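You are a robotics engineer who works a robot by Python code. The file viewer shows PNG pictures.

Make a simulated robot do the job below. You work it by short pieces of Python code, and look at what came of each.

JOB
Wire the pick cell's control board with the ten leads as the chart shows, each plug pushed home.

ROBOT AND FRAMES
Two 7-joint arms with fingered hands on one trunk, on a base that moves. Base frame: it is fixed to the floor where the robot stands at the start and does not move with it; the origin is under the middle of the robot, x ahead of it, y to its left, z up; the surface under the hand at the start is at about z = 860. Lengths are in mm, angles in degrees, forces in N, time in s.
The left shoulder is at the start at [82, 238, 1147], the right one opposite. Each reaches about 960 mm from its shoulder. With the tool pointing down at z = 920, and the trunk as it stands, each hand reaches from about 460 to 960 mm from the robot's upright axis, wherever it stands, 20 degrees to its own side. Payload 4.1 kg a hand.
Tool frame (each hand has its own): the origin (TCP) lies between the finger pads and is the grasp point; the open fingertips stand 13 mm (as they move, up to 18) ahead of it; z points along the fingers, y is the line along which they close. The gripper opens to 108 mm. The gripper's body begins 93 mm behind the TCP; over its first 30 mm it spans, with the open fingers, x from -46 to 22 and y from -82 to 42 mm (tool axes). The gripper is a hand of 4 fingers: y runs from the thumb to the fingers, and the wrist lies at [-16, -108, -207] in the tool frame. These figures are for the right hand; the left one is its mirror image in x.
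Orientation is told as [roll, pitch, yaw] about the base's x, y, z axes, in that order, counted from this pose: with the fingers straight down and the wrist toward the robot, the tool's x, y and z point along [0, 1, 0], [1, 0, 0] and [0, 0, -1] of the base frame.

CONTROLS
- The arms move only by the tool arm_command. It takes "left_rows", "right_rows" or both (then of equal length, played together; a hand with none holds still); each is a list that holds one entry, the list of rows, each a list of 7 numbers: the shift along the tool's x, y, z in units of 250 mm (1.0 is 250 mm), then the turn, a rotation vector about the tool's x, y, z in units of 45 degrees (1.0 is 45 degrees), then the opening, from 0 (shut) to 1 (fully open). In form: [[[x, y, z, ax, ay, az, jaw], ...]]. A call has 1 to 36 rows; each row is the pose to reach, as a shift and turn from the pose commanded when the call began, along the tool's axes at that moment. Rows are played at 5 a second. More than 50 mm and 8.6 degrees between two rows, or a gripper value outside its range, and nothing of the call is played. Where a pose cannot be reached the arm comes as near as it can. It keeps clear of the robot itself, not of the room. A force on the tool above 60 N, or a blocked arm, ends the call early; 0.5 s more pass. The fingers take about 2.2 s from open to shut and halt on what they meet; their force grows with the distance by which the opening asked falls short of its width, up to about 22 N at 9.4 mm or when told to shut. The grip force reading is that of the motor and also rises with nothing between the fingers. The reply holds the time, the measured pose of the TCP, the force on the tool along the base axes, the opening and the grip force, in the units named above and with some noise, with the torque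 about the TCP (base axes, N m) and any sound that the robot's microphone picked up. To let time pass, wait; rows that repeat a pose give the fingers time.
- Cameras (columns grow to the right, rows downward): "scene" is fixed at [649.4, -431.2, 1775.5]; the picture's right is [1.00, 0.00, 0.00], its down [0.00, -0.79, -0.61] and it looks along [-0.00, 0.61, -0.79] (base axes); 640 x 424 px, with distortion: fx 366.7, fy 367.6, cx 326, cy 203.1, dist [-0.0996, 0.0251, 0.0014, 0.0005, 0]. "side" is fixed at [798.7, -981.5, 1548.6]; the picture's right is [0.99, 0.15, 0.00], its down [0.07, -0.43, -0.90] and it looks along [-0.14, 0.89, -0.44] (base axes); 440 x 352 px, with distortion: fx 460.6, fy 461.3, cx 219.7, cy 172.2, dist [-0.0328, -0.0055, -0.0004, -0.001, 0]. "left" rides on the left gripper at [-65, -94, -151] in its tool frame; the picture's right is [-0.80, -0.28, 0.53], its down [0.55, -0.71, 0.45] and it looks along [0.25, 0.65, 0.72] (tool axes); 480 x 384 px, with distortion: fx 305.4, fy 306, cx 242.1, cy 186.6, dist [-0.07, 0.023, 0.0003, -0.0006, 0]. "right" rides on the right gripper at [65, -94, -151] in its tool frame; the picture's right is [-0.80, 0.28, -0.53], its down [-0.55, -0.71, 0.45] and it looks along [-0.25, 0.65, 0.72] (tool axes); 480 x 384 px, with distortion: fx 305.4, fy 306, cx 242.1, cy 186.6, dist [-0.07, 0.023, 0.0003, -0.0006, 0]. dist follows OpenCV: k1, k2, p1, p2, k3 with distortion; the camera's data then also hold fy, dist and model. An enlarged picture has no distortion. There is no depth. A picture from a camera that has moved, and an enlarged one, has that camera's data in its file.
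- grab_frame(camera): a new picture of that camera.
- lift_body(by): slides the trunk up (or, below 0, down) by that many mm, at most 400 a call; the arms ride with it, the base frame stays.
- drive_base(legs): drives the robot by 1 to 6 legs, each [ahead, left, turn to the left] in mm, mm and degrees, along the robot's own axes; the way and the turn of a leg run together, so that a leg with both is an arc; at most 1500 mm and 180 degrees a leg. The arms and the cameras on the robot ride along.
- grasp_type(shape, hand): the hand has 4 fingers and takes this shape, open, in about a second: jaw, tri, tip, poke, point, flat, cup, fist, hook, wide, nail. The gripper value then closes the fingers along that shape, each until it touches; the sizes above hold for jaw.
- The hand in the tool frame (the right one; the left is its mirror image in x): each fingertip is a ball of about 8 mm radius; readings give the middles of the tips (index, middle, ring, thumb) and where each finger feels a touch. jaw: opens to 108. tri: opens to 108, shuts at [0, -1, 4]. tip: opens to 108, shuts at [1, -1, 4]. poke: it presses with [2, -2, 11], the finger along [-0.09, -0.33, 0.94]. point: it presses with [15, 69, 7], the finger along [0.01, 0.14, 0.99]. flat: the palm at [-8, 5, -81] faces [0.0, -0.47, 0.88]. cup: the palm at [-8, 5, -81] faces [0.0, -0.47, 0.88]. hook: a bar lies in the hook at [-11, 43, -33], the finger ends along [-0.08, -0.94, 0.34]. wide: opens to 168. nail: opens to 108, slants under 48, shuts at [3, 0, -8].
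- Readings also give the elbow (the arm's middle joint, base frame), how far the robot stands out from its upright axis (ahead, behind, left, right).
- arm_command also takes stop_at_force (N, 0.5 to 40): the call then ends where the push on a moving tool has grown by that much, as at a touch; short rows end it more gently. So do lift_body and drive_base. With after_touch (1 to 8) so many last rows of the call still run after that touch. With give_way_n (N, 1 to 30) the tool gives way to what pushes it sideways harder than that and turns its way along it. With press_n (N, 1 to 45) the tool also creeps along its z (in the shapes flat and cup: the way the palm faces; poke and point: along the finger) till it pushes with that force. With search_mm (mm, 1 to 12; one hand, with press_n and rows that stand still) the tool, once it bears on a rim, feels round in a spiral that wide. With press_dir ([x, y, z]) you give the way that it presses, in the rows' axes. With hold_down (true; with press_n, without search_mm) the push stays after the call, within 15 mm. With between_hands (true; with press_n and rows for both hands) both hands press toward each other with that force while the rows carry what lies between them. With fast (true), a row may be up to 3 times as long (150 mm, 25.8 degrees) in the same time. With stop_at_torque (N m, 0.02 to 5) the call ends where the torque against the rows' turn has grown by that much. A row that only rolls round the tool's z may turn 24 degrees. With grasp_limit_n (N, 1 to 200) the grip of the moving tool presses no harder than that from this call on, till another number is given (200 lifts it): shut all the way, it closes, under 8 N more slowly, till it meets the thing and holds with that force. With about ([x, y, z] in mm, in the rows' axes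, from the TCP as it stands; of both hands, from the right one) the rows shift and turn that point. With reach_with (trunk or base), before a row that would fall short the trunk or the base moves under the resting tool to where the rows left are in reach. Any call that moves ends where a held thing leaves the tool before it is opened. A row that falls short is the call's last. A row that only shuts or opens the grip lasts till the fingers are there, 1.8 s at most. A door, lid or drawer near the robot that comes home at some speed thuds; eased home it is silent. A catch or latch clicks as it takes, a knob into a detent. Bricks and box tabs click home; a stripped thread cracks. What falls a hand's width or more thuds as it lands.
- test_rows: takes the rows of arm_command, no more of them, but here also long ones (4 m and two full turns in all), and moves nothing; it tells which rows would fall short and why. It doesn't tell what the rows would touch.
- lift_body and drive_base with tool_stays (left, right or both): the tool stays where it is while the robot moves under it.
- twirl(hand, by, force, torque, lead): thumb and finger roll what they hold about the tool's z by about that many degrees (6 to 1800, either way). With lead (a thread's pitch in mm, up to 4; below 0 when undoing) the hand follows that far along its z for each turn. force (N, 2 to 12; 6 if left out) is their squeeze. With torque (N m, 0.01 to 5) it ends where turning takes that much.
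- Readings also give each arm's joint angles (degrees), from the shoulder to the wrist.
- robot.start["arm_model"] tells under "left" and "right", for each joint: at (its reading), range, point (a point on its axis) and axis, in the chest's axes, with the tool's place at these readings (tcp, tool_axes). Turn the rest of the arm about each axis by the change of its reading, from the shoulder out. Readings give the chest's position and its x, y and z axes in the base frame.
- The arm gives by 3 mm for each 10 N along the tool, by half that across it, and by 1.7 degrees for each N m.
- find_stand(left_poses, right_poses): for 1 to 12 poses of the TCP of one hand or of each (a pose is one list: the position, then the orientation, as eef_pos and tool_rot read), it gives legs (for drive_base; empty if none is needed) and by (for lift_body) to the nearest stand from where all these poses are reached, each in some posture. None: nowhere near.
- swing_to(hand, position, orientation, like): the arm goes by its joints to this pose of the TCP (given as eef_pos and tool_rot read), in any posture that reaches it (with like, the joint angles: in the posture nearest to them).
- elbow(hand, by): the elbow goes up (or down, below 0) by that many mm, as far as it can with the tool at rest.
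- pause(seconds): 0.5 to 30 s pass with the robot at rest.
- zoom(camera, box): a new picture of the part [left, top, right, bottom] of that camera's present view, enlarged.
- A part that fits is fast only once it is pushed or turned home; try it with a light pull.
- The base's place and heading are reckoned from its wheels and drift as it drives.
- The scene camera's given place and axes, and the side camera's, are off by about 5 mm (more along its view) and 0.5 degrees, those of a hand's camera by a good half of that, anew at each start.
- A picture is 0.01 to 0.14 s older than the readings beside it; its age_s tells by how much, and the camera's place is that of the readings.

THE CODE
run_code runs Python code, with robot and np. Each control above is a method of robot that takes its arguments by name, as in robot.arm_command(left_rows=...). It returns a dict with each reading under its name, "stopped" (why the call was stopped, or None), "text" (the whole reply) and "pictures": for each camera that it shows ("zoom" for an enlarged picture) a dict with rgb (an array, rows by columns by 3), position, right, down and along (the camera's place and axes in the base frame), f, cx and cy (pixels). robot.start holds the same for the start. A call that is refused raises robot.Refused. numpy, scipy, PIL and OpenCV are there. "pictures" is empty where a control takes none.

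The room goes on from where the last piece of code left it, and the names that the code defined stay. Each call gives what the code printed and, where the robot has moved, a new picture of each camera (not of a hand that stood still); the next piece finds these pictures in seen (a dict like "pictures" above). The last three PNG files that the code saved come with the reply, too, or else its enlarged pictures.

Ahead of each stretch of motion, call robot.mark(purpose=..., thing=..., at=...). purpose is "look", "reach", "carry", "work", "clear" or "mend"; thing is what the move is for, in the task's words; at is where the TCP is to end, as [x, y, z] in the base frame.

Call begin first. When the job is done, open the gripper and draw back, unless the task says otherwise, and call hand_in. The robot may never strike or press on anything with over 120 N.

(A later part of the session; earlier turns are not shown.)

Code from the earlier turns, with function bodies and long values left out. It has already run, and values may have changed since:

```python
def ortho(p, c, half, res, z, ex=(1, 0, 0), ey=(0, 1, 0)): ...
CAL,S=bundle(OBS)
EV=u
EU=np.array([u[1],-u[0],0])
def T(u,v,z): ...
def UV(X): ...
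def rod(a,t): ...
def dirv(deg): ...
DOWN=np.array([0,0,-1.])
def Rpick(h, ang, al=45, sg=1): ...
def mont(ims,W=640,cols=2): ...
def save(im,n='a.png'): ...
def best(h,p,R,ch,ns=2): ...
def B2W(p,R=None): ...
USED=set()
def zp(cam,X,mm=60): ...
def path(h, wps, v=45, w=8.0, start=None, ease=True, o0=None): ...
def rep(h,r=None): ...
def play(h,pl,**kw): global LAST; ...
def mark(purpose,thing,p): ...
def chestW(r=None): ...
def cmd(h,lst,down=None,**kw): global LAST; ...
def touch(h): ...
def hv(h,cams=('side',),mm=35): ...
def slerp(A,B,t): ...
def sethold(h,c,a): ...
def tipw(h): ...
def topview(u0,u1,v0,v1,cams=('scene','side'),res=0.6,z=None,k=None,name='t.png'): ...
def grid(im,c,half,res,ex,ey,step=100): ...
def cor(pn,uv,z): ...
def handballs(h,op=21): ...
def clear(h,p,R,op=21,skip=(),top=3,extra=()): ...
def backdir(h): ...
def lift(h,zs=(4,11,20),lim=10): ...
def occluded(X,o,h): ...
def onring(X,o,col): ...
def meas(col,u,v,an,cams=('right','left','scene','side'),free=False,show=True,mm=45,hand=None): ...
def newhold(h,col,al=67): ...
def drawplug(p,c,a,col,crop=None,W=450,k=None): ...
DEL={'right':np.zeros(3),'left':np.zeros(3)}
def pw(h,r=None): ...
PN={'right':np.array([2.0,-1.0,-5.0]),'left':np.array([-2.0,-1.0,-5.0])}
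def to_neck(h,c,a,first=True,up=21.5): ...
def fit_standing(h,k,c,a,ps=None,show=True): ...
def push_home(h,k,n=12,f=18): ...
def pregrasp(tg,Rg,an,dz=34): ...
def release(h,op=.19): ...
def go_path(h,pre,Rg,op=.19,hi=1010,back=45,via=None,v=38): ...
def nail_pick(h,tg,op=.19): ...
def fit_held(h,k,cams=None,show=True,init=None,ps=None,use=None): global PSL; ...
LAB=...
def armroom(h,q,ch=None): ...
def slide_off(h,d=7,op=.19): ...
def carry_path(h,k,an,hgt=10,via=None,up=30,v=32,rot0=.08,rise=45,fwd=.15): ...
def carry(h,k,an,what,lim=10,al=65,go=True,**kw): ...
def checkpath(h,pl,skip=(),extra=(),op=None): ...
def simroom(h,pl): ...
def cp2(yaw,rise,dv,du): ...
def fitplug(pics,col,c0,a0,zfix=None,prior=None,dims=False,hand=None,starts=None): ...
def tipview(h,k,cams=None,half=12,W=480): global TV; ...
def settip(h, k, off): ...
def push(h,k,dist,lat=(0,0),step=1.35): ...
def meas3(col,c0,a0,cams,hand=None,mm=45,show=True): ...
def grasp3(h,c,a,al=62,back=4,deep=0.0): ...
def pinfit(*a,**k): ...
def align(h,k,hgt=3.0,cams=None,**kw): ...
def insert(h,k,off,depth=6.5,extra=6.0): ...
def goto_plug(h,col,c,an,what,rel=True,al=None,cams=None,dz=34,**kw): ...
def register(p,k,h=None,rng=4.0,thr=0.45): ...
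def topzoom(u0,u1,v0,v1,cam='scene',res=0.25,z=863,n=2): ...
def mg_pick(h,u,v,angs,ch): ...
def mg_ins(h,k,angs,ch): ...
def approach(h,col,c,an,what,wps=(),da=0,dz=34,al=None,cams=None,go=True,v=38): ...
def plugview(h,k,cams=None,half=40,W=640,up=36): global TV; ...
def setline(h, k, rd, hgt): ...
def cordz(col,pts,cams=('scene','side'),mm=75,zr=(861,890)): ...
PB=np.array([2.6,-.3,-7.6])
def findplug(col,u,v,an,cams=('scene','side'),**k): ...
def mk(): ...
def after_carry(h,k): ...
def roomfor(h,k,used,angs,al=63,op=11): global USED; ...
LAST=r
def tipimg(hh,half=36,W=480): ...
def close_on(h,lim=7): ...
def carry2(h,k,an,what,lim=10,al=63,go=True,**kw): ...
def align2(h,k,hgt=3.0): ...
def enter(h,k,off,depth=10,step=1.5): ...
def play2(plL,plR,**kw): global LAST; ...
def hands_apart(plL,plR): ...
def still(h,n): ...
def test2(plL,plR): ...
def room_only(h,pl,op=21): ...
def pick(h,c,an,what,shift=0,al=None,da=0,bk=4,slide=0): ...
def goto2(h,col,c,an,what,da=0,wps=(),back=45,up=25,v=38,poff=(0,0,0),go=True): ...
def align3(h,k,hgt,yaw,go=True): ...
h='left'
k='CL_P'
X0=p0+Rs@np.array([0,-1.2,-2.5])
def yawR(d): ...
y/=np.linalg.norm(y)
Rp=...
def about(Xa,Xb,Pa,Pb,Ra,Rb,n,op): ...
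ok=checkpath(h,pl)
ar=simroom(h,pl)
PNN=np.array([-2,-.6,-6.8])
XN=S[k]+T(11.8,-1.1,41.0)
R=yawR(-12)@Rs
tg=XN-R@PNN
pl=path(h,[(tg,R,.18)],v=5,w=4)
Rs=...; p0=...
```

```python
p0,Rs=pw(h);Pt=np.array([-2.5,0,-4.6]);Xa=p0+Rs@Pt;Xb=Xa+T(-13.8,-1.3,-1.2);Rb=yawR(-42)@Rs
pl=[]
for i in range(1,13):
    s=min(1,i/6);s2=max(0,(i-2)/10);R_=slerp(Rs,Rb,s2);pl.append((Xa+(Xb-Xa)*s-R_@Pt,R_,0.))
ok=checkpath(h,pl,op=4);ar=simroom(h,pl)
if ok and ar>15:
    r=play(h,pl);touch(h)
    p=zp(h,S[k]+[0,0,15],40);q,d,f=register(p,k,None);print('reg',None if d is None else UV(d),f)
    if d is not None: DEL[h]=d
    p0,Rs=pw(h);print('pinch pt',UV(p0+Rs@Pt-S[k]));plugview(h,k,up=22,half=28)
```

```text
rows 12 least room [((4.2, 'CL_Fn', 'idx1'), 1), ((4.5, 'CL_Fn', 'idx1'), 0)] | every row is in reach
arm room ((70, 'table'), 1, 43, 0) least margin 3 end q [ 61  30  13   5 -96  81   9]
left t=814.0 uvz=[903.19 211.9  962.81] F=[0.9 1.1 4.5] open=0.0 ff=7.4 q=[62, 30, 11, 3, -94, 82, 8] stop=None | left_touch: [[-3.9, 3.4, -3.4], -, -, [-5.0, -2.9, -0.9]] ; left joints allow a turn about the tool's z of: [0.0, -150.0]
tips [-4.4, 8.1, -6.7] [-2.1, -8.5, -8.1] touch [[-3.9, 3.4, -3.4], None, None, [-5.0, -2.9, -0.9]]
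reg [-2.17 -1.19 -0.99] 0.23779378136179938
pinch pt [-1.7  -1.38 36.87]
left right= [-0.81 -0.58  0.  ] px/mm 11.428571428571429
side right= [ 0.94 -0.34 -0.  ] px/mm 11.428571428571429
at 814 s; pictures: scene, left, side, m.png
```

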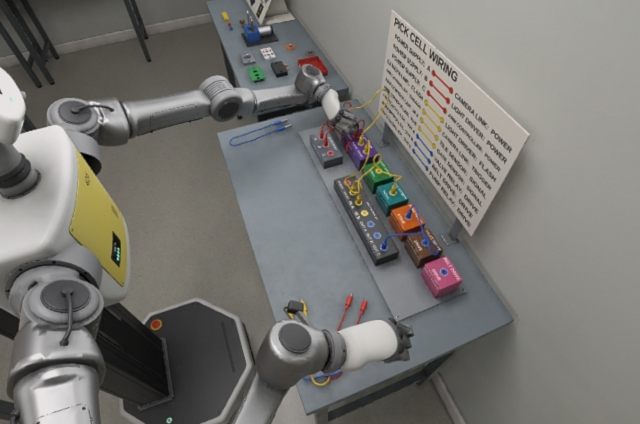

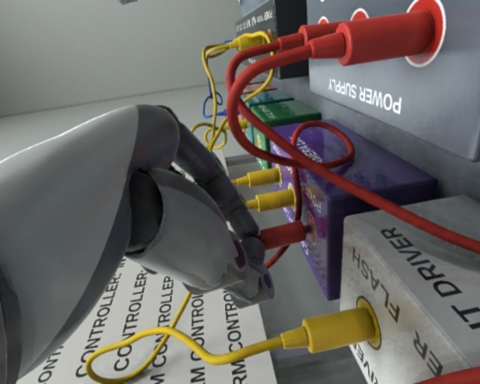

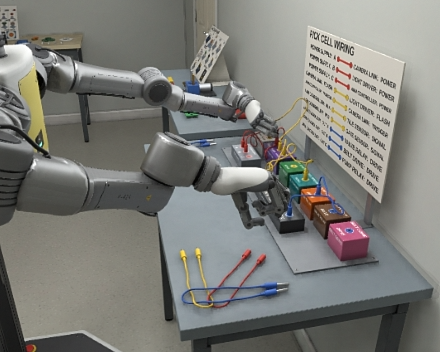

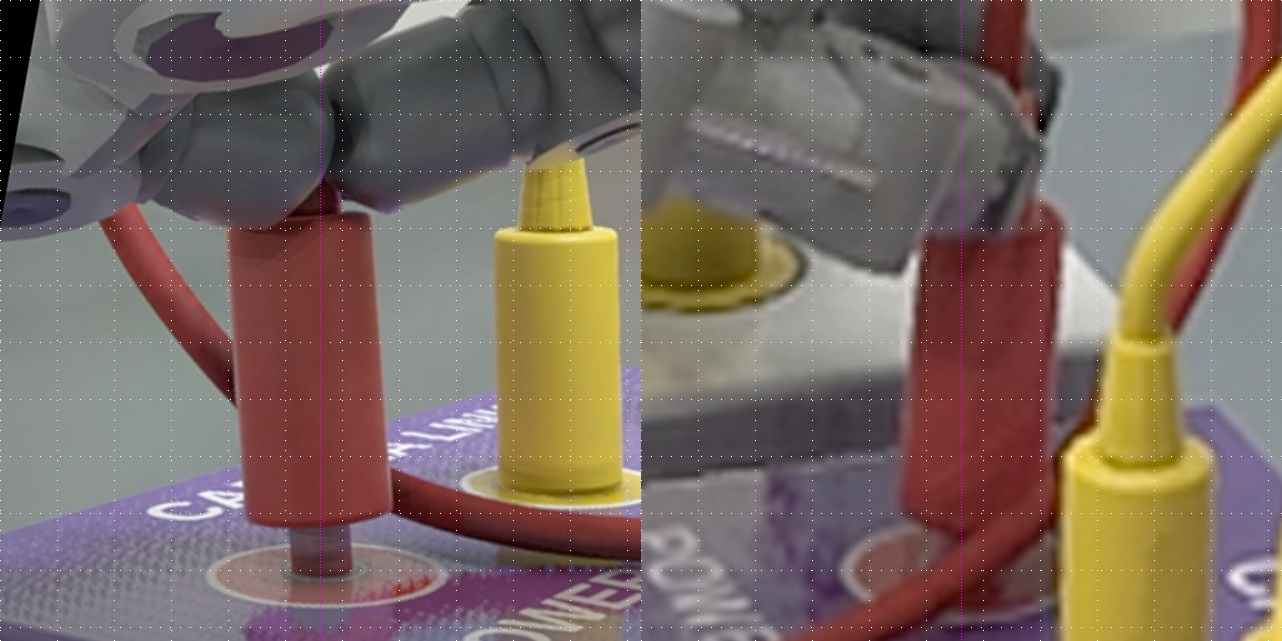

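```python
p0,Rs=pw(h);Xa=p0+Rs@np.array([-3.5,0,-2.0]);Rb=yawR(12)@Rs;Pb=np.array([-2.5,-.3,-7.0]);Xb=Xa+T(0,0,1.0)
cmd(h,[((0,0,1.2),.11)],grasp_limit_n=200)
pl=about(Xa,Xb,np.array([-3.5,0,-2.0]),Pb,Rs,Rb,3,.11);r=play(h,pl)
mark('work','push plug home in '+LAB[k],pl[-1][0]-[0,0,6])
r=cmd(h,[((0,0,0),0.0)]*2,grasp_limit_n=8);touch(h);plugview(h,k,up=22,half=28)
```

```text
left t=814.9 uvz=[902.23 212.79 960.61] F=[0.1 0.2 0.1] open=11.6 ff=0.0 q=[63, 30, 33, 3, -117, 82, 8] stop=None | left joints allow a turn about the tool's z of: [0.0, -140.0]
left t=816.1 uvz=[904.65 212.4  963.81] F=[-0.6  0.4 -0.7] open=11.5 ff=0.1 q=[49, 21, 32, 38, -115, 77, 29] stop=None | left joints allow a turn about the tool's z of: [190.0, -110.0]
left t=818.2 uvz=[905.63 213.84 962.61] F=[ 0.4 -0.2  0.6] open=0.0 ff=8.1 q=[49, 21, 32, 37, -115, 77, 29] stop=None | left_mean force: [-0.07, 0.02, 0.47] ; left_touch: [[-3.4, 3.7, -6.0], -, -, [-3.4, -2.1, -6.5]] ; right_mean force: [0.03, 0.11, -0.07] ; left joints allow a turn about the tool's z of: [190.0, -110.0]
tips [-2.6, 8.6, -7.3] [-1.9, -8.1, -7.8] touch [[-3.4, 3.7, -6.0], None, None, [-3.4, -2.1, -6.5]]
left right= [-0.67 -0.74  0.  ] px/mm 11.428571428571429
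side right= [ 0.94 -0.34 -0.  ] px/mm 11.428571428571429
at 818 s; pictures: scene, left, side, m.png
```

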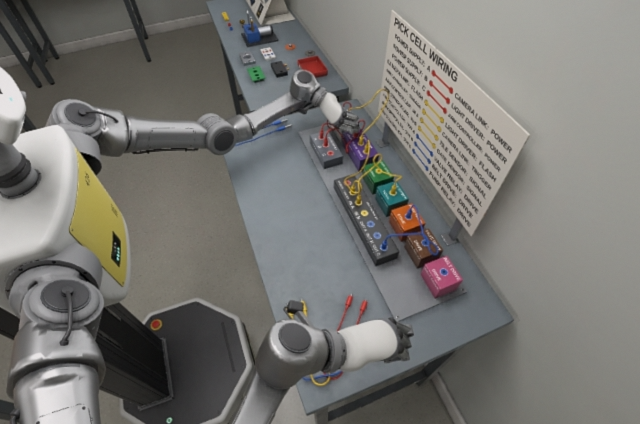

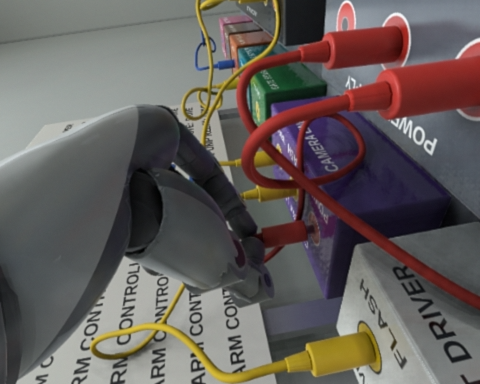

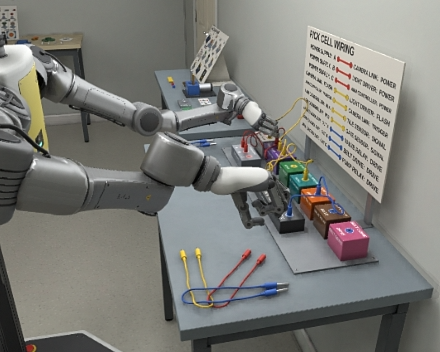

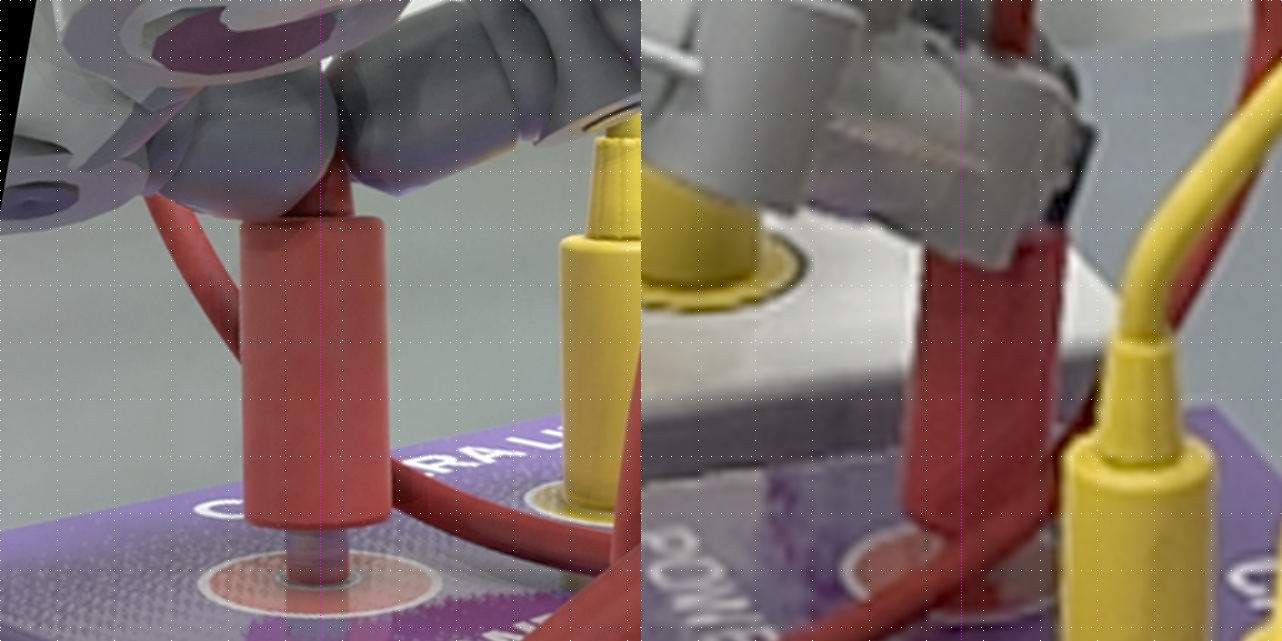

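```python
e=T(-1.6,-.2,0)
r=cmd(h,[(e*.6,0.0),(e+[0,0,-2],0.0)]+[(e+[0,0,-3],0.0)]*10,down=DOWN,press_n=19,grasp_limit_n=200);touch(h)
if 'snap' in r['text']: USED.add(k)
tipview(h,k,half=16,W=400)
```

```text
left t=821.1 uvz=[904.44 213.55 957.21] F=[ 0.6  1.6 19.9] open=0.0 ff=21.9 q=[49, 21, 32, 36, -114, 76, 27] stop=None | left_mean force: [0.05, 1.85, 17.88] ; left_touch: [[-3.0, 3.1, -6.7], -, -, [-5.9, -2.8, -3.1]] ; right_mean force: [-0.06, -0.18, -0.12] ; left joints allow a turn about the tool's z of: [190.0, -110.0] ; heard: snap
tips [-2.3, 8.5, -7.9] [-1.4, -7.8, -9.0] touch [[-3.0, 3.1, -6.7], None, None, [-5.9, -2.8, -3.1]]
left right= [-0.67 -0.75  0.  ] up= [ 0.17 -0.15  0.97] px/mm 12.5
side right= [ 0.94 -0.34 -0.  ] up= [0.13 0.36 0.92] px/mm 12.5
at 821 s; pictures: scene, left, side, m.png
```

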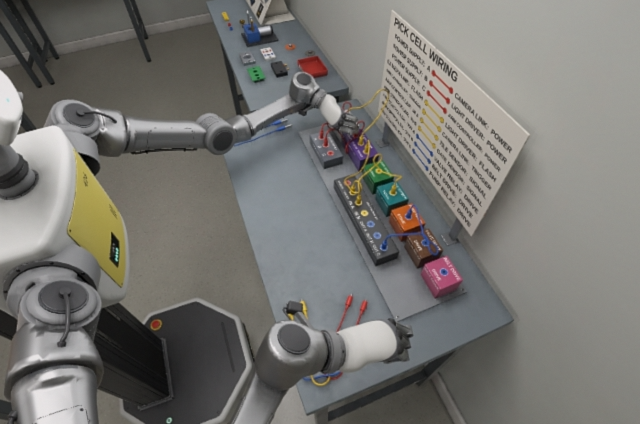

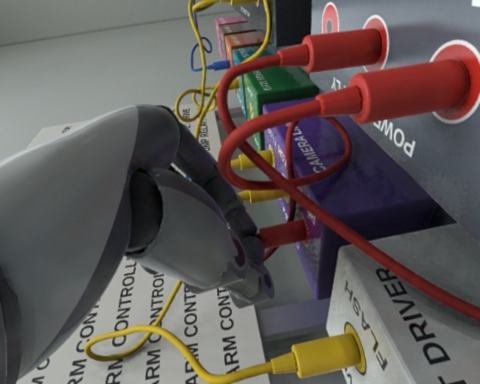

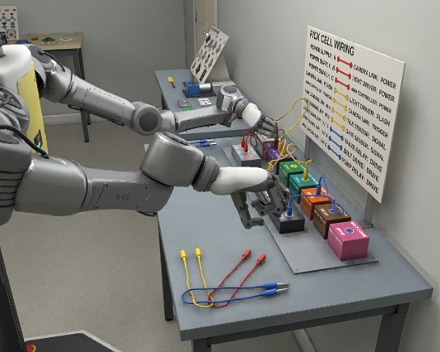

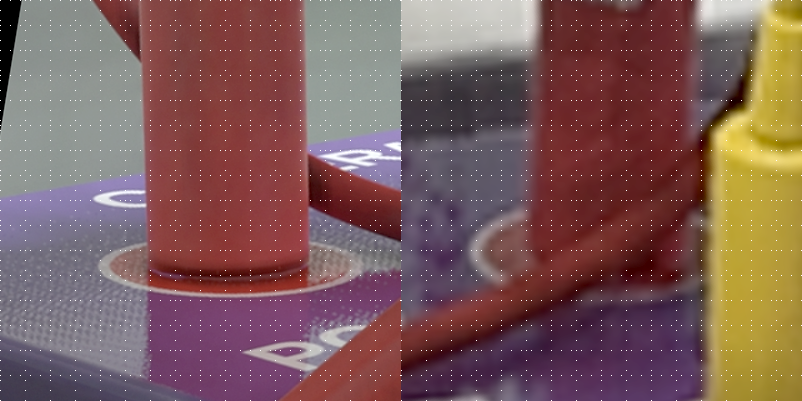

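```python
ps=[zp(cm,T(510,-420,865),60) for cm in ('scene','side','right')]
print([p is None for p in ps])
cT=T(515,-420,863);half=(90,70);ims=[grid(ortho(p,cT,half,.25,863,-EV,EU),cT,half,.25,-EV,EU,25) for p in ps if p is not None]
save(np.hstack(ims),'t.png')
ch=chestW()
for al in(62,72,85): print(al,[(a,round(best('right',T(497,-425,863),Rpick('right',a,al),ch)[0])) for a in(70,80,90,100,110)])
for z in(1000,1100,1200): print(z,[(a,al,round(best('right',T(520,-380,z),Rpick('right',a,al),ch)[0])) for a in(75,95) for al in(72,50,30)])
```

```text
[False, False, True]
62 [(70, 10), (80, 11), (90, 13), (100, 16), (110, 20)]
72 [(70, 8), (80, 9), (90, 10), (100, 12), (110, 14)]
85 [(70, 7), (80, 6), (90, 7), (100, 8), (110, 10)]
1000 [(75, 72, -1), (75, 50, 3), (75, 30, 5), (95, 72, -1), (95, 50, 7), (95, 30, 16)]
1100 [(75, 72, -1), (75, 50, -1), (75, 30, 3), (95, 72, -1), (95, 50, 5), (95, 30, 11)]
1200 [(75, 72, -1), (75, 50, -1), (75, 30, -1), (95, 72, 3), (95, 50, 7), (95, 30, 10)]
at 821 s; pictures: t.png
```

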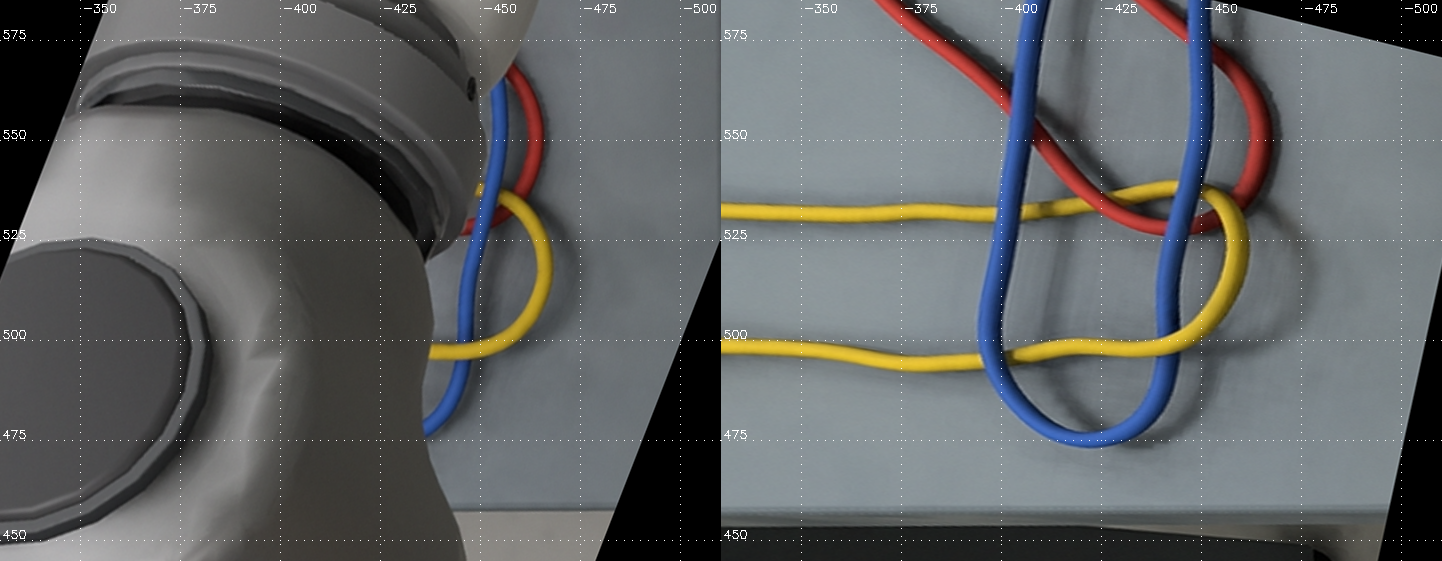

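```python
for al in(62,72,85): print(al,[(a,round(best('left',T(497,-425,863),Rpick('left',a,al),ch)[0])) for a in(-70,-80,-90,-100)])
for z in(1000,1100,1200): print(z,[(a,al,round(best('left',T(510,-390,z),Rpick('left',a,al),ch)[0])) for a in(-75,-90) for al in(72,50,30)])
for u,v,z in[(650,-150,1150),(680,0,1100),(560,120,870),(540,-150,870)]: print(u,v,z,[(a,al,round(best('left',T(u,v,z),Rpick('left',a,al),ch)[0])) for a in(-75,-90,-110) for al in(72,50)])
Rw=Rpick('right',45,40)
for u,v,z in[(640,-700,1080),(700,-650,1050),(750,-600,1080)]: print('R',u,v,z,round(best('right',T(u,v,z),pw('right')[1],ch)[0]))
print(UV(np.array(B2W(np.array(LAST['right_elbow'])))))
o,ps=cordz('Y',[(497,-380),(497,-415),(497,-425),(497,-435)],cams=('side','scene'),mm=60,zr=(861,875))
```

```text
62 [(-70, 6), (-80, 10), (-90, 14), (-100, 17)]
72 [(-70, 5), (-80, 8), (-90, 12), (-100, 15)]
85 [(-70, -1), (-80, 4), (-90, 7), (-100, 10)]
1000 [(-75, 72, 19), (-75, 50, 15), (-75, 30, 14), (-90, 72, 23), (-90, 50, 23), (-90, 30, 21)]
1100 [(-75, 72, 24), (-75, 50, 12), (-75, 30, 13), (-90, 72, 29), (-90, 50, 26), (-90, 30, 22)]
1200 [(-75, 72, 29), (-75, 50, 16), (-75, 30, 15), (-90, 72, 34), (-90, 50, 28), (-90, 30, 24)]
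650 -150 1150 [(-75, 72, 24), (-75, 50, 17), (-90, 72, 24), (-90, 50, 20), (-110, 72, 27), (-110, 50, 26)]
680 0 1100 [(-75, 72, 18), (-75, 50, 15), (-90, 72, 19), (-90, 50, 19), (-110, 72, 24), (-110, 50, 28)]
560 120 870 [(-75, 72, 11), (-75, 50, 15), (-90, 72, 12), (-90, 50, 19), (-110, 72, 16), (-110, 50, 23)]
540 -150 870 [(-75, 72, 18), (-75, 50, 25), (-90, 72, 24), (-90, 50, 23), (-110, 72, 23), (-110, 50, 25)]
R 640 -700 1080 32
R 700 -650 1050 37
R 750 -600 1080 37
[ 212.02 -685.76 1320.3 ]
code124:13: RuntimeWarning: Mean of empty slice.
  m=sc>sc.max()*.85;out.append(UV(g[m].mean(0)));print((u,v),np.round(out[-1],1),'z range',g[m][:,2].min(),g[m][:,2].max(),round(sc.max(),1))
numpy/_core/_methods.py:136: RuntimeWarning: invalid value encountered in divide
  ret = um.true_divide(
Traceback (most recent call last):
  File "code194", line 8, in <module>
    o,ps=cordz('Y',[(497,-380),(497,-415),(497,-425),(497,-435)],cams=('side','scene'),mm=60,zr=(861,875))
         ~~~~~^^^^^^^^^^^^^^^^^^^^^^^^^^^^^^^^^^^^^^^^^^^^^^^^^^^^^^^^^^^^^^^^^^^^^^^^^^^^^^^^^^^^^^^^^^^^
  File "code124", line 13, in cordz
    m=sc>sc.max()*.85;out.append(UV(g[m].mean(0)));print((u,v),np.round(out[-1],1),'z range',g[m][:,2].min(),g[m][:,2].max(),round(sc.max(),1))
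                                                                                             ~~~~~~~~~~~~~^^
ValueError: zero-size array to reduction operation minimum which has no identity
at 821 s; pictures: 1463_zoom.png, 1465_zoom.png
```

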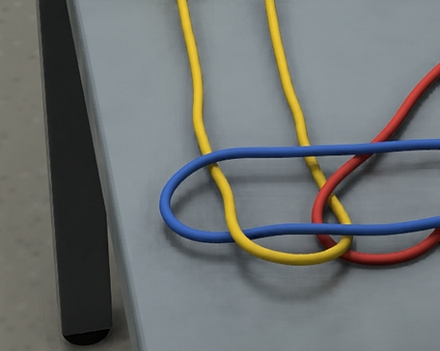

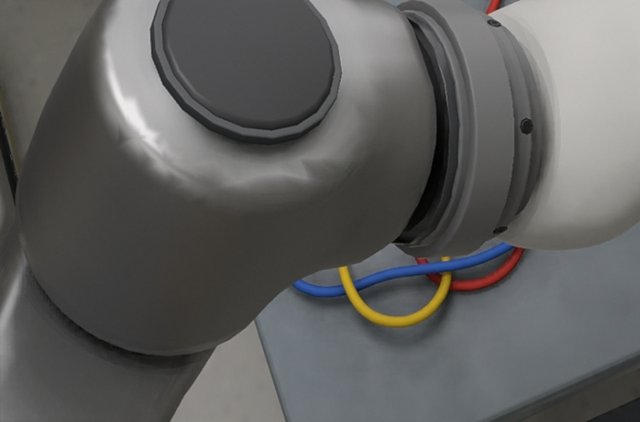

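```python
release('left');p0,Rs=pw('left');Rw=Rpick('left',-30,62)
plL=path('left',[(p0+backdir('left')*50+[0,0,25],Rs,.19),(T(770,290,1060),slerp(Rs,Rw,.15),.19),(T(700,420,1060),slerp(Rs,Rw,.5),.19)],v=34,w=8,o0=.19)
h='right';Rg=Rpick(h,98,64);XC=T(497,-423,864.5);tgc=T(497,-423,868.5)-Rg@PB;pre=tgc+[0,0,30]-dirv(98)*16;q0,Qs=pw(h)
plR=path(h,[(T(560,-490,980),slerp(Qs,Rg,.7),.15),(pre+T(5,-8,25),slerp(Qs,Rg,.97),.13),(pre,Rg,.13)],v=30,w=7)
ok=room_only('right',plR)&room_only('left',plL[1:]);aL=simroom('left',plL);aR=simroom('right',plR);ok2=test2(plL,plR)
if ok and ok2 and min(aL,aR)>15:
    mark('reach','yellow lead in the right heap',pre);r=play2(plL,plR)
    p=zp(h,XC,45);cT=T(500,-420,864.5);half=(55,50);im=grid(ortho(p,cT,half,.2,864.5,-EV,EU),cT,half,.2,-EV,EU,10);save(im,'m.png')
```

```text
left t=822.6 uvz=[903.19 213.92 953.41] F=[-1.5 -0.2 -0.2] open=22.5 ff=0.0 q=[49, 21, 31, 36, -114, 76, 28] stop=None | left joints allow a turn about the tool's z of: [190.0, -110.0]
right rows 11 room ((31.8, 'table', 'th1'), 10)
left rows 14 room ((32.8, 'LD_Fn', 'th1'), 0)
arm room ((69, 'table'), 3, 31, 0) least margin 31 end q [  26   16   55   99 -129   77  123]
arm room ((151, 'table'), 10, 24, 0) least margin 10 end q [ 22  97 -70 120 -13  -2 121]
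['every row is in reach']
left t=826.6 uvz=[ 699.1  419.3 1060.4] F=[-0.1 -0.7 -0.2] open=21.7 ff=0.1 q=[26, 15, 56, 100, -129, 78, 123] stop=None | left joints allow a turn about the tool's z of: [300.0, -50.0] ; right joints allow a turn about the tool's z of: [130.0, -340.0]
right t=826.6 uvz=[ 500.11 -439.49  887.9 ] F=[-0.3 -0.9 -0.5] open=14.6 ff=0.0 q=[18, 96, -67, 121, -11, -2, 118] stop=None | left joints allow a turn about the tool's z of: [300.0, -50.0] ; right joints allow a turn about the tool's z of: [130.0, -340.0]
at 827 s; pictures: scene, right, left, side, m.png
```

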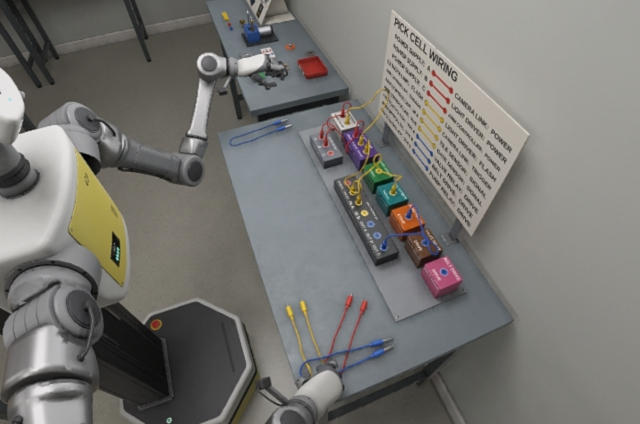

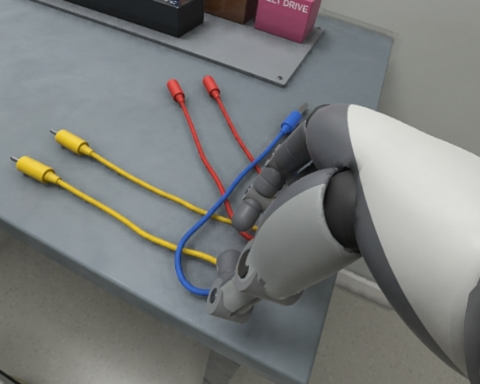

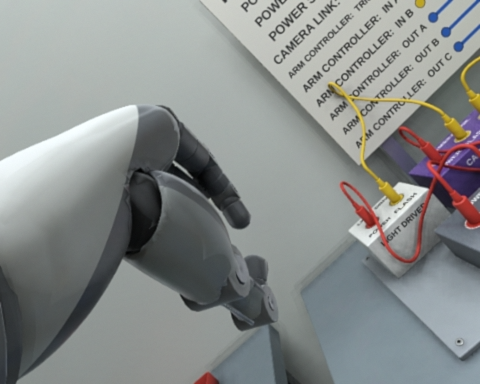

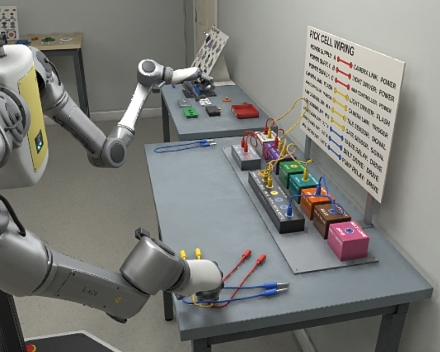

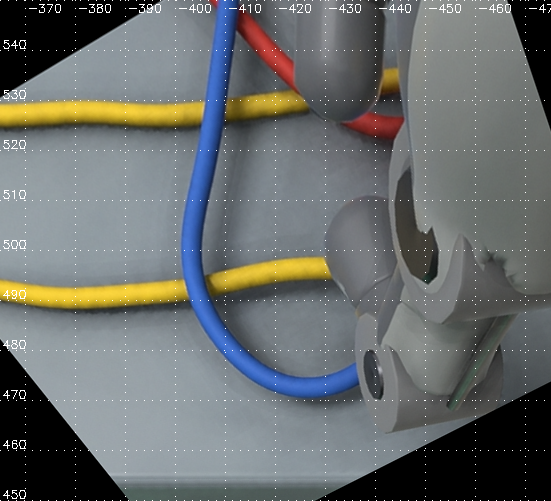

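```python
h='right';tg=T(496.3,-426.5,870.5)-Rg@PB;print(UV(tg));mark('reach','yellow lead in the right heap',tg)
r=play(h,path(h,[(tg+[0,0,11],Rg,.13),(tg+[0,0,1],Rg,.13)],v=10,w=5,ease=False));e=tg-pw(h)[0];print('err',UV(e))
r=cmd(h,[((e[0]*.5,e[1]*.5,-1),.13)]*3,down=DOWN,press_n=2.5);touch(h)
hv(h,mm=32)
```

```text
[ 496.46 -425.47  862.53]
right t=827.9 uvz=[ 495.62 -423.52  865.  ] F=[ 0.5 -0.5  0. ] open=14.6 ff=0.1 q=[18, 93, -69, 120, -12, -5, 117] stop=None | right joints allow a turn about the tool's z of: [120.0, -350.0]
err [ 0.83 -1.95 -2.47]
right t=829.1 uvz=[ 494.93 -424.22  862.6 ] F=[-0.3 -0.5  0. ] open=14.6 ff=0.0 q=[18, 92, -69, 120, -12, -5, 117] stop=None | left_mean force: [-0.01, 0.08, -0.04] ; right_mean force: [0.51, 0.23, -0.14] ; right joints allow a turn about the tool's z of: [120.0, -350.0]
tips [2.3, 15.2, -7.3] [1.1, -16.3, -9.0] touch None
at 829 s; pictures: scene, right, side, h.png
```

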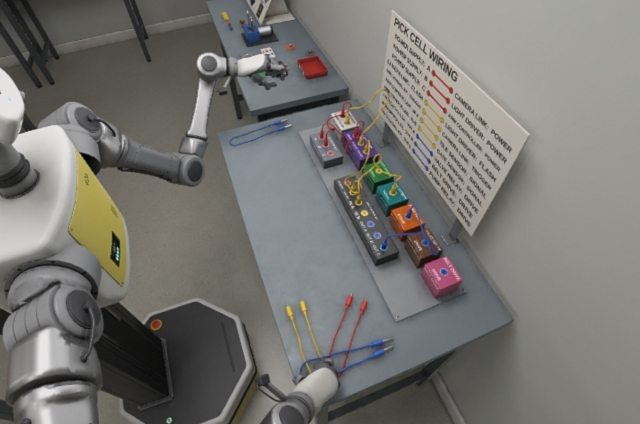

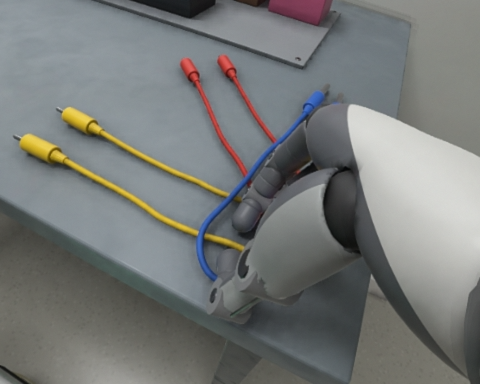

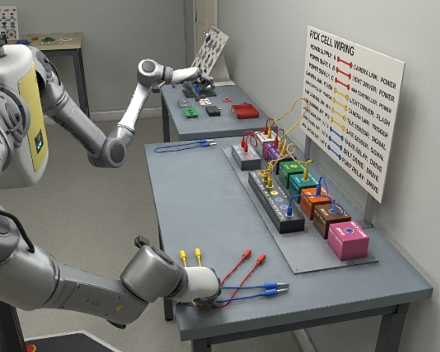

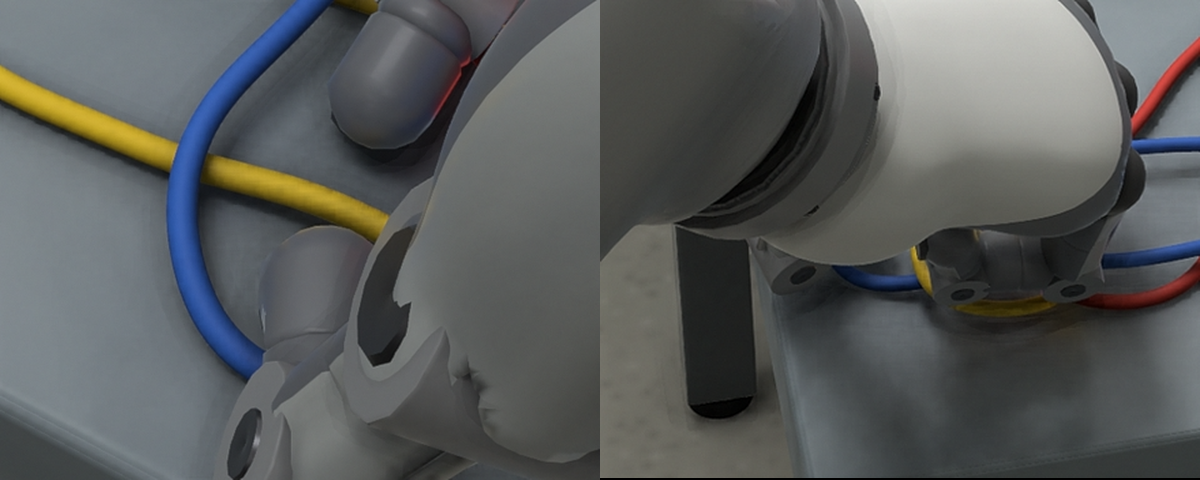

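```python
r=cmd(h,[((0,0,-1.5),.13)]*3,down=DOWN,press_n=3);touch(h)
r=cmd(h,[((0,0,0),0.0)]*4,down=DOWN,press_n=2.5,grasp_limit_n=8);touch(h)
mark('carry','yellow lead out of the heap',T(600,-350,1170))
r=cmd(h,[((0,0,6),0.0),((0,0,14),0.0),((0,0,22),0.0)]);touch(h);hv(h,mm=40)
```

```text
right t=829.9 uvz=[ 496.17 -425.45  861.7 ] F=[-0.1 -0.4  4.8] open=14.2 ff=0.1 q=[18, 92, -69, 120, -12, -4, 117] stop=None | left_mean force: [0.15, -0.02, 0.07] ; right_mean force: [-0.66, -0.51, 4.11] ; right_touch: [[-3.4, 10.7, -0.5], -, -, [-3.6, -10.1, -1.5]] ; right joints allow a turn about the tool's z of: [120.0, -350.0]
tips [2.3, 15.2, -7.3] [1.1, -16.3, -9.0] touch [[-3.4, 10.7, -0.5], None, None, [-3.6, -10.1, -1.5]]
right t=831.3 uvz=[ 495.83 -425.21  862.  ] F=[-0.4 -1.3  5.7] open=0.1 ff=8.1 q=[18, 92, -69, 120, -12, -5, 117] stop=None | left_mean force: [0.06, -0.09, -0.16] ; right_mean force: [-0.59, -0.35, 3.53] ; right_touch: [[-2.3, 1.7, 0.7], -, -, [-3.2, -2.0, -0.1]] ; right joints allow a turn about the tool's z of: [120.0, -350.0]
tips [3.1, 5.0, -7.6] [1.8, -8.4, -7.9] touch [[-2.3, 1.7, 0.7], None, None, [-3.2, -2.0, -0.1]]
right t=832.6 uvz=[ 496.23 -425.58  883.6 ] F=[-0.4  0.2  0.7] open=0.1 ff=4.2 q=[21, 95, -71, 122, -10, -5, 117] stop=None | right joints allow a turn about the tool's z of: [120.0, -340.0]
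tips [3.6, 6.0, -6.9] [1.8, -8.4, -7.9] touch None
at 833 s; pictures: scene, right, side, h.png
```

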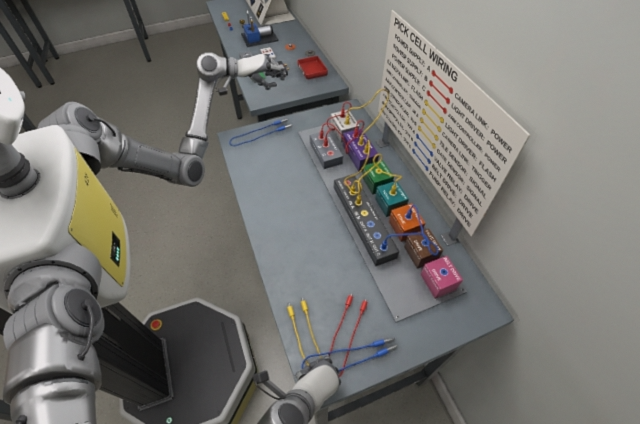

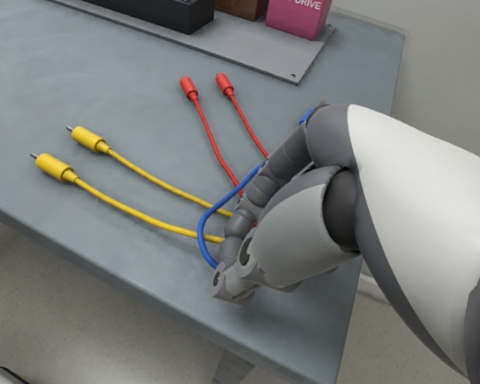

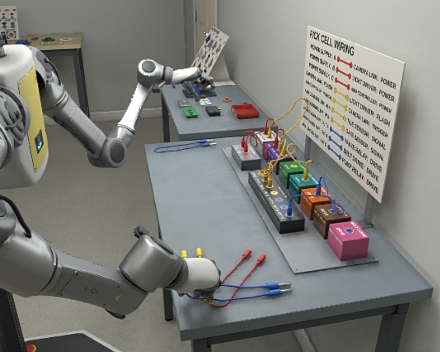

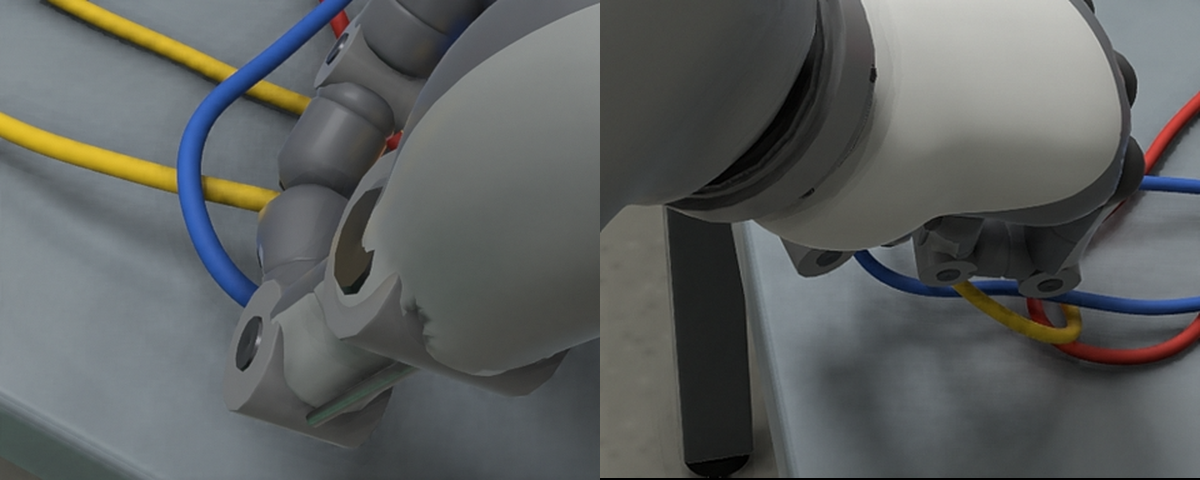

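```python
r=robot.lift_body(by=170);LAST=r;rep('right');print(r['trunk travel left (down, up)'] if 'trunk travel left (down, up)' in r else '')
ps=[zp(cm,T(560,-390,930),160) for cm in ('scene','side')]
save(mont([(255*(p['rgb']/255.)**.8).astype(np.uint8) for p in ps if p is not None],700,2),'a.png')
```

```text
right t=835.2 uvz=[ 496.88 -425.83 1052.8 ] F=[ 1.1  0.5 -0.3] open=0.1 ff=3.5 q=[21, 95, -71, 122, -10, -4, 117] stop=None | 
[-921.0, 19.0]
at 836 s; pictures: scene, right, left, side, a.png
```

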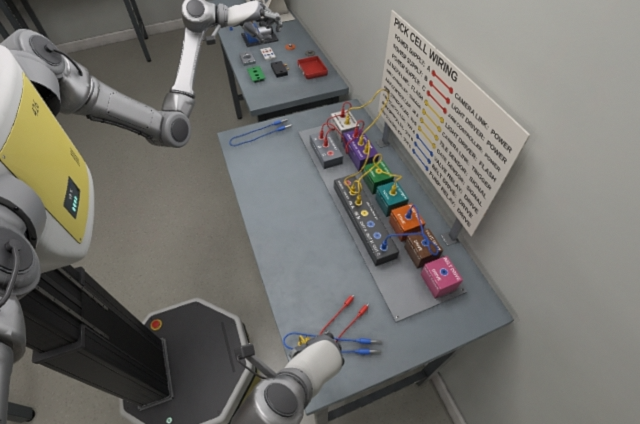

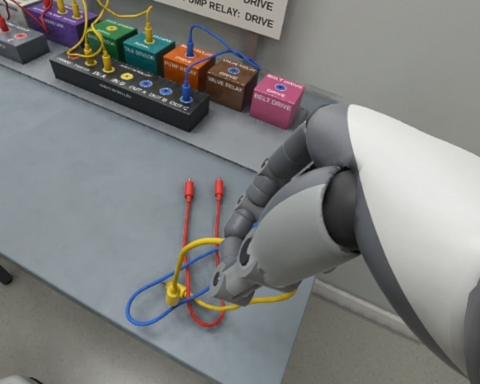

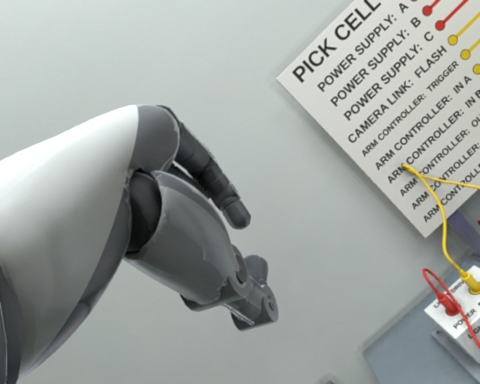

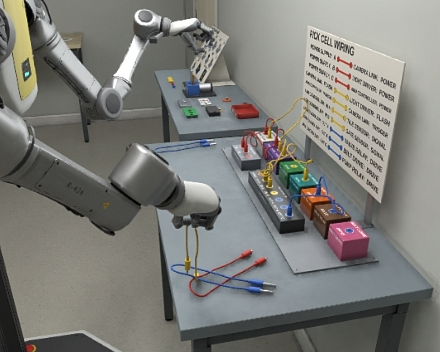

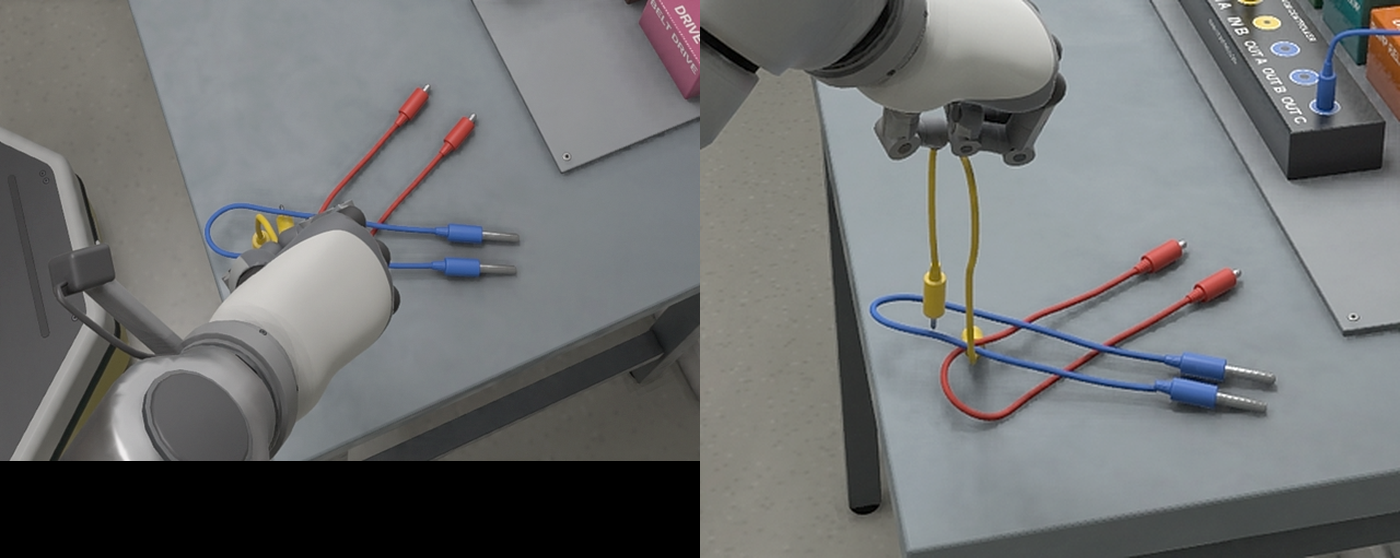

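```python
p0,Rs=pw(h);R1=Rpick(h,106,48)
pl=path(h,[(T(505,-440,1100),slerp(Rs,R1,.5),0.),(T(520,-440,1160),R1,0.)],v=14,w=4,o0=0)
ok=checkpath(h,pl,op=4);ar=simroom(h,pl)
if ok and ar>15:
    r=play(h,pl);touch(h)
    ps=[zp(cm,T(560,-400,950),170) for cm in ('scene','side')]
    save(mont([(255*(p['rgb']/255.)**.8).astype(np.uint8) for p in ps if p is not None],700,2),'a.png')
```

```text
rows 10 least room [((99.0, 'table', 'idx0'), 0), ((99.0, 'table', 'idx0'), 1)] | every row is in reach
arm room ((313, 'table'), 0, 23, 0) least margin 23 end q [ 30 101 -69 112  -5  28 125]
right t=840.8 uvz=[ 518.43 -438.06 1160.9 ] F=[ 0.4 -0.4 -0.7] open=0.1 ff=3.6 q=[28, 101, -67, 113, -4, 27, 124] stop=None | right joints allow a turn about the tool's z of: [10.0, -340.0]
tips [3.6, 6.0, -6.9] [1.8, -8.4, -7.9] touch None
at 842 s; pictures: scene, right, side, a.png
```

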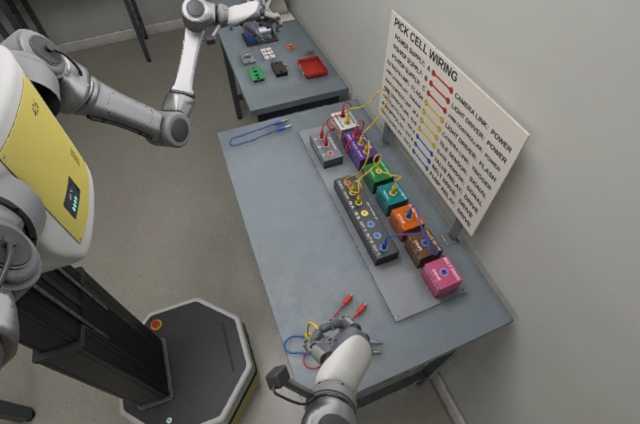

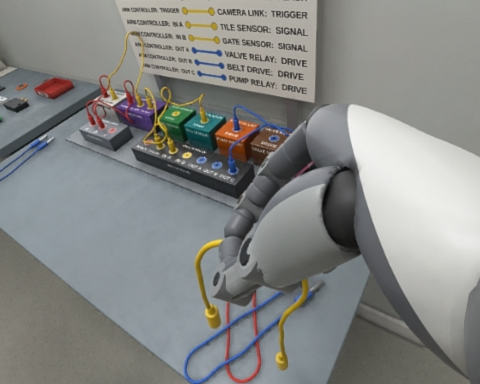

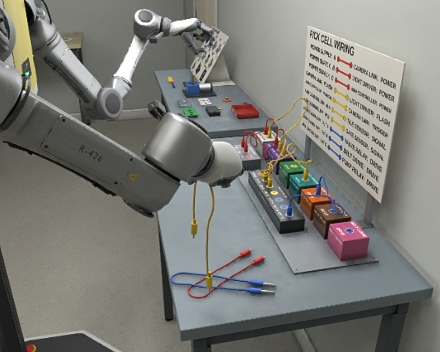

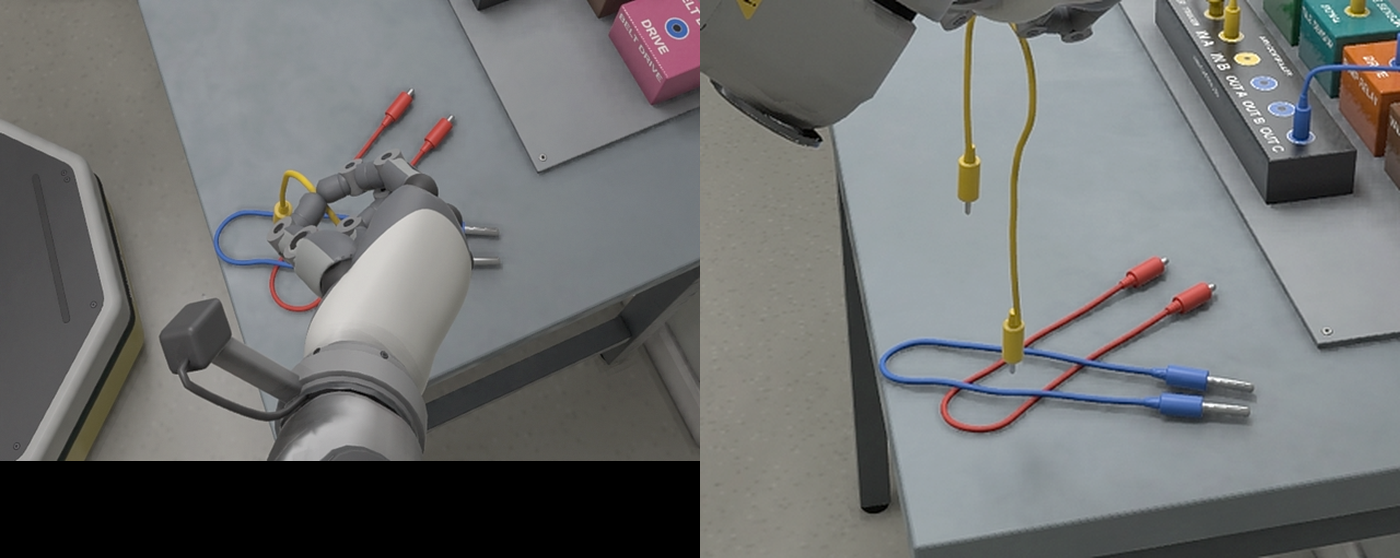

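```python
p0,Rs=pw(h);R1=Rpick(h,100,55);R2_=Rpick(h,100,66)
pl=path(h,[(T(600,-250,1165),slerp(Rs,R1,.4),0.),(T(660,100,1160),R1,0.),(T(668,235,1125),R1,0.),(T(612,160,1078),slerp(R1,R2_,.4),0.),(T(560,90,1010),slerp(R1,R2_,.8),0.),(T(535,55,978),R2_,0.)],v=28,w=5,o0=0)
ok=checkpath(h,pl,op=4);ar=simroom(h,pl)
if ok and ar>15:
    mark('carry','yellow lead to a free place',T(535,55,868))
    r=play(h,pl);touch(h)
    ps=[zp(cm,T(610,120,920),170) for cm in ('scene','side','right')]
    save(mont([(255*(p['rgb']/255.)**.8).astype(np.uint8) for p in ps if p is not None],600,3),'a.png')
```

```text
rows 37 least room [((99.0, 'table', 'idx0'), 0), ((99.0, 'table', 'idx0'), 1)] | every row is in reach
arm room ((232, 'table'), 36, 3, 0) least margin 3 end q [  90   15 -132  108    2  -52  169]
right t=853.9 uvz=[535.45  55.69 977.3 ] F=[ 0.4 -0.2  0.3] open=0.1 ff=3.4 q=[75, 22, -116, 110, 6, -58, 144] stop=None | right joints allow a turn about the tool's z of: [90.0, -360.0]
tips [2.5, 6.1, -7.1] [2.1, -6.9, -8.0] touch None
at 854 s; pictures: scene, right, side, a.png
```

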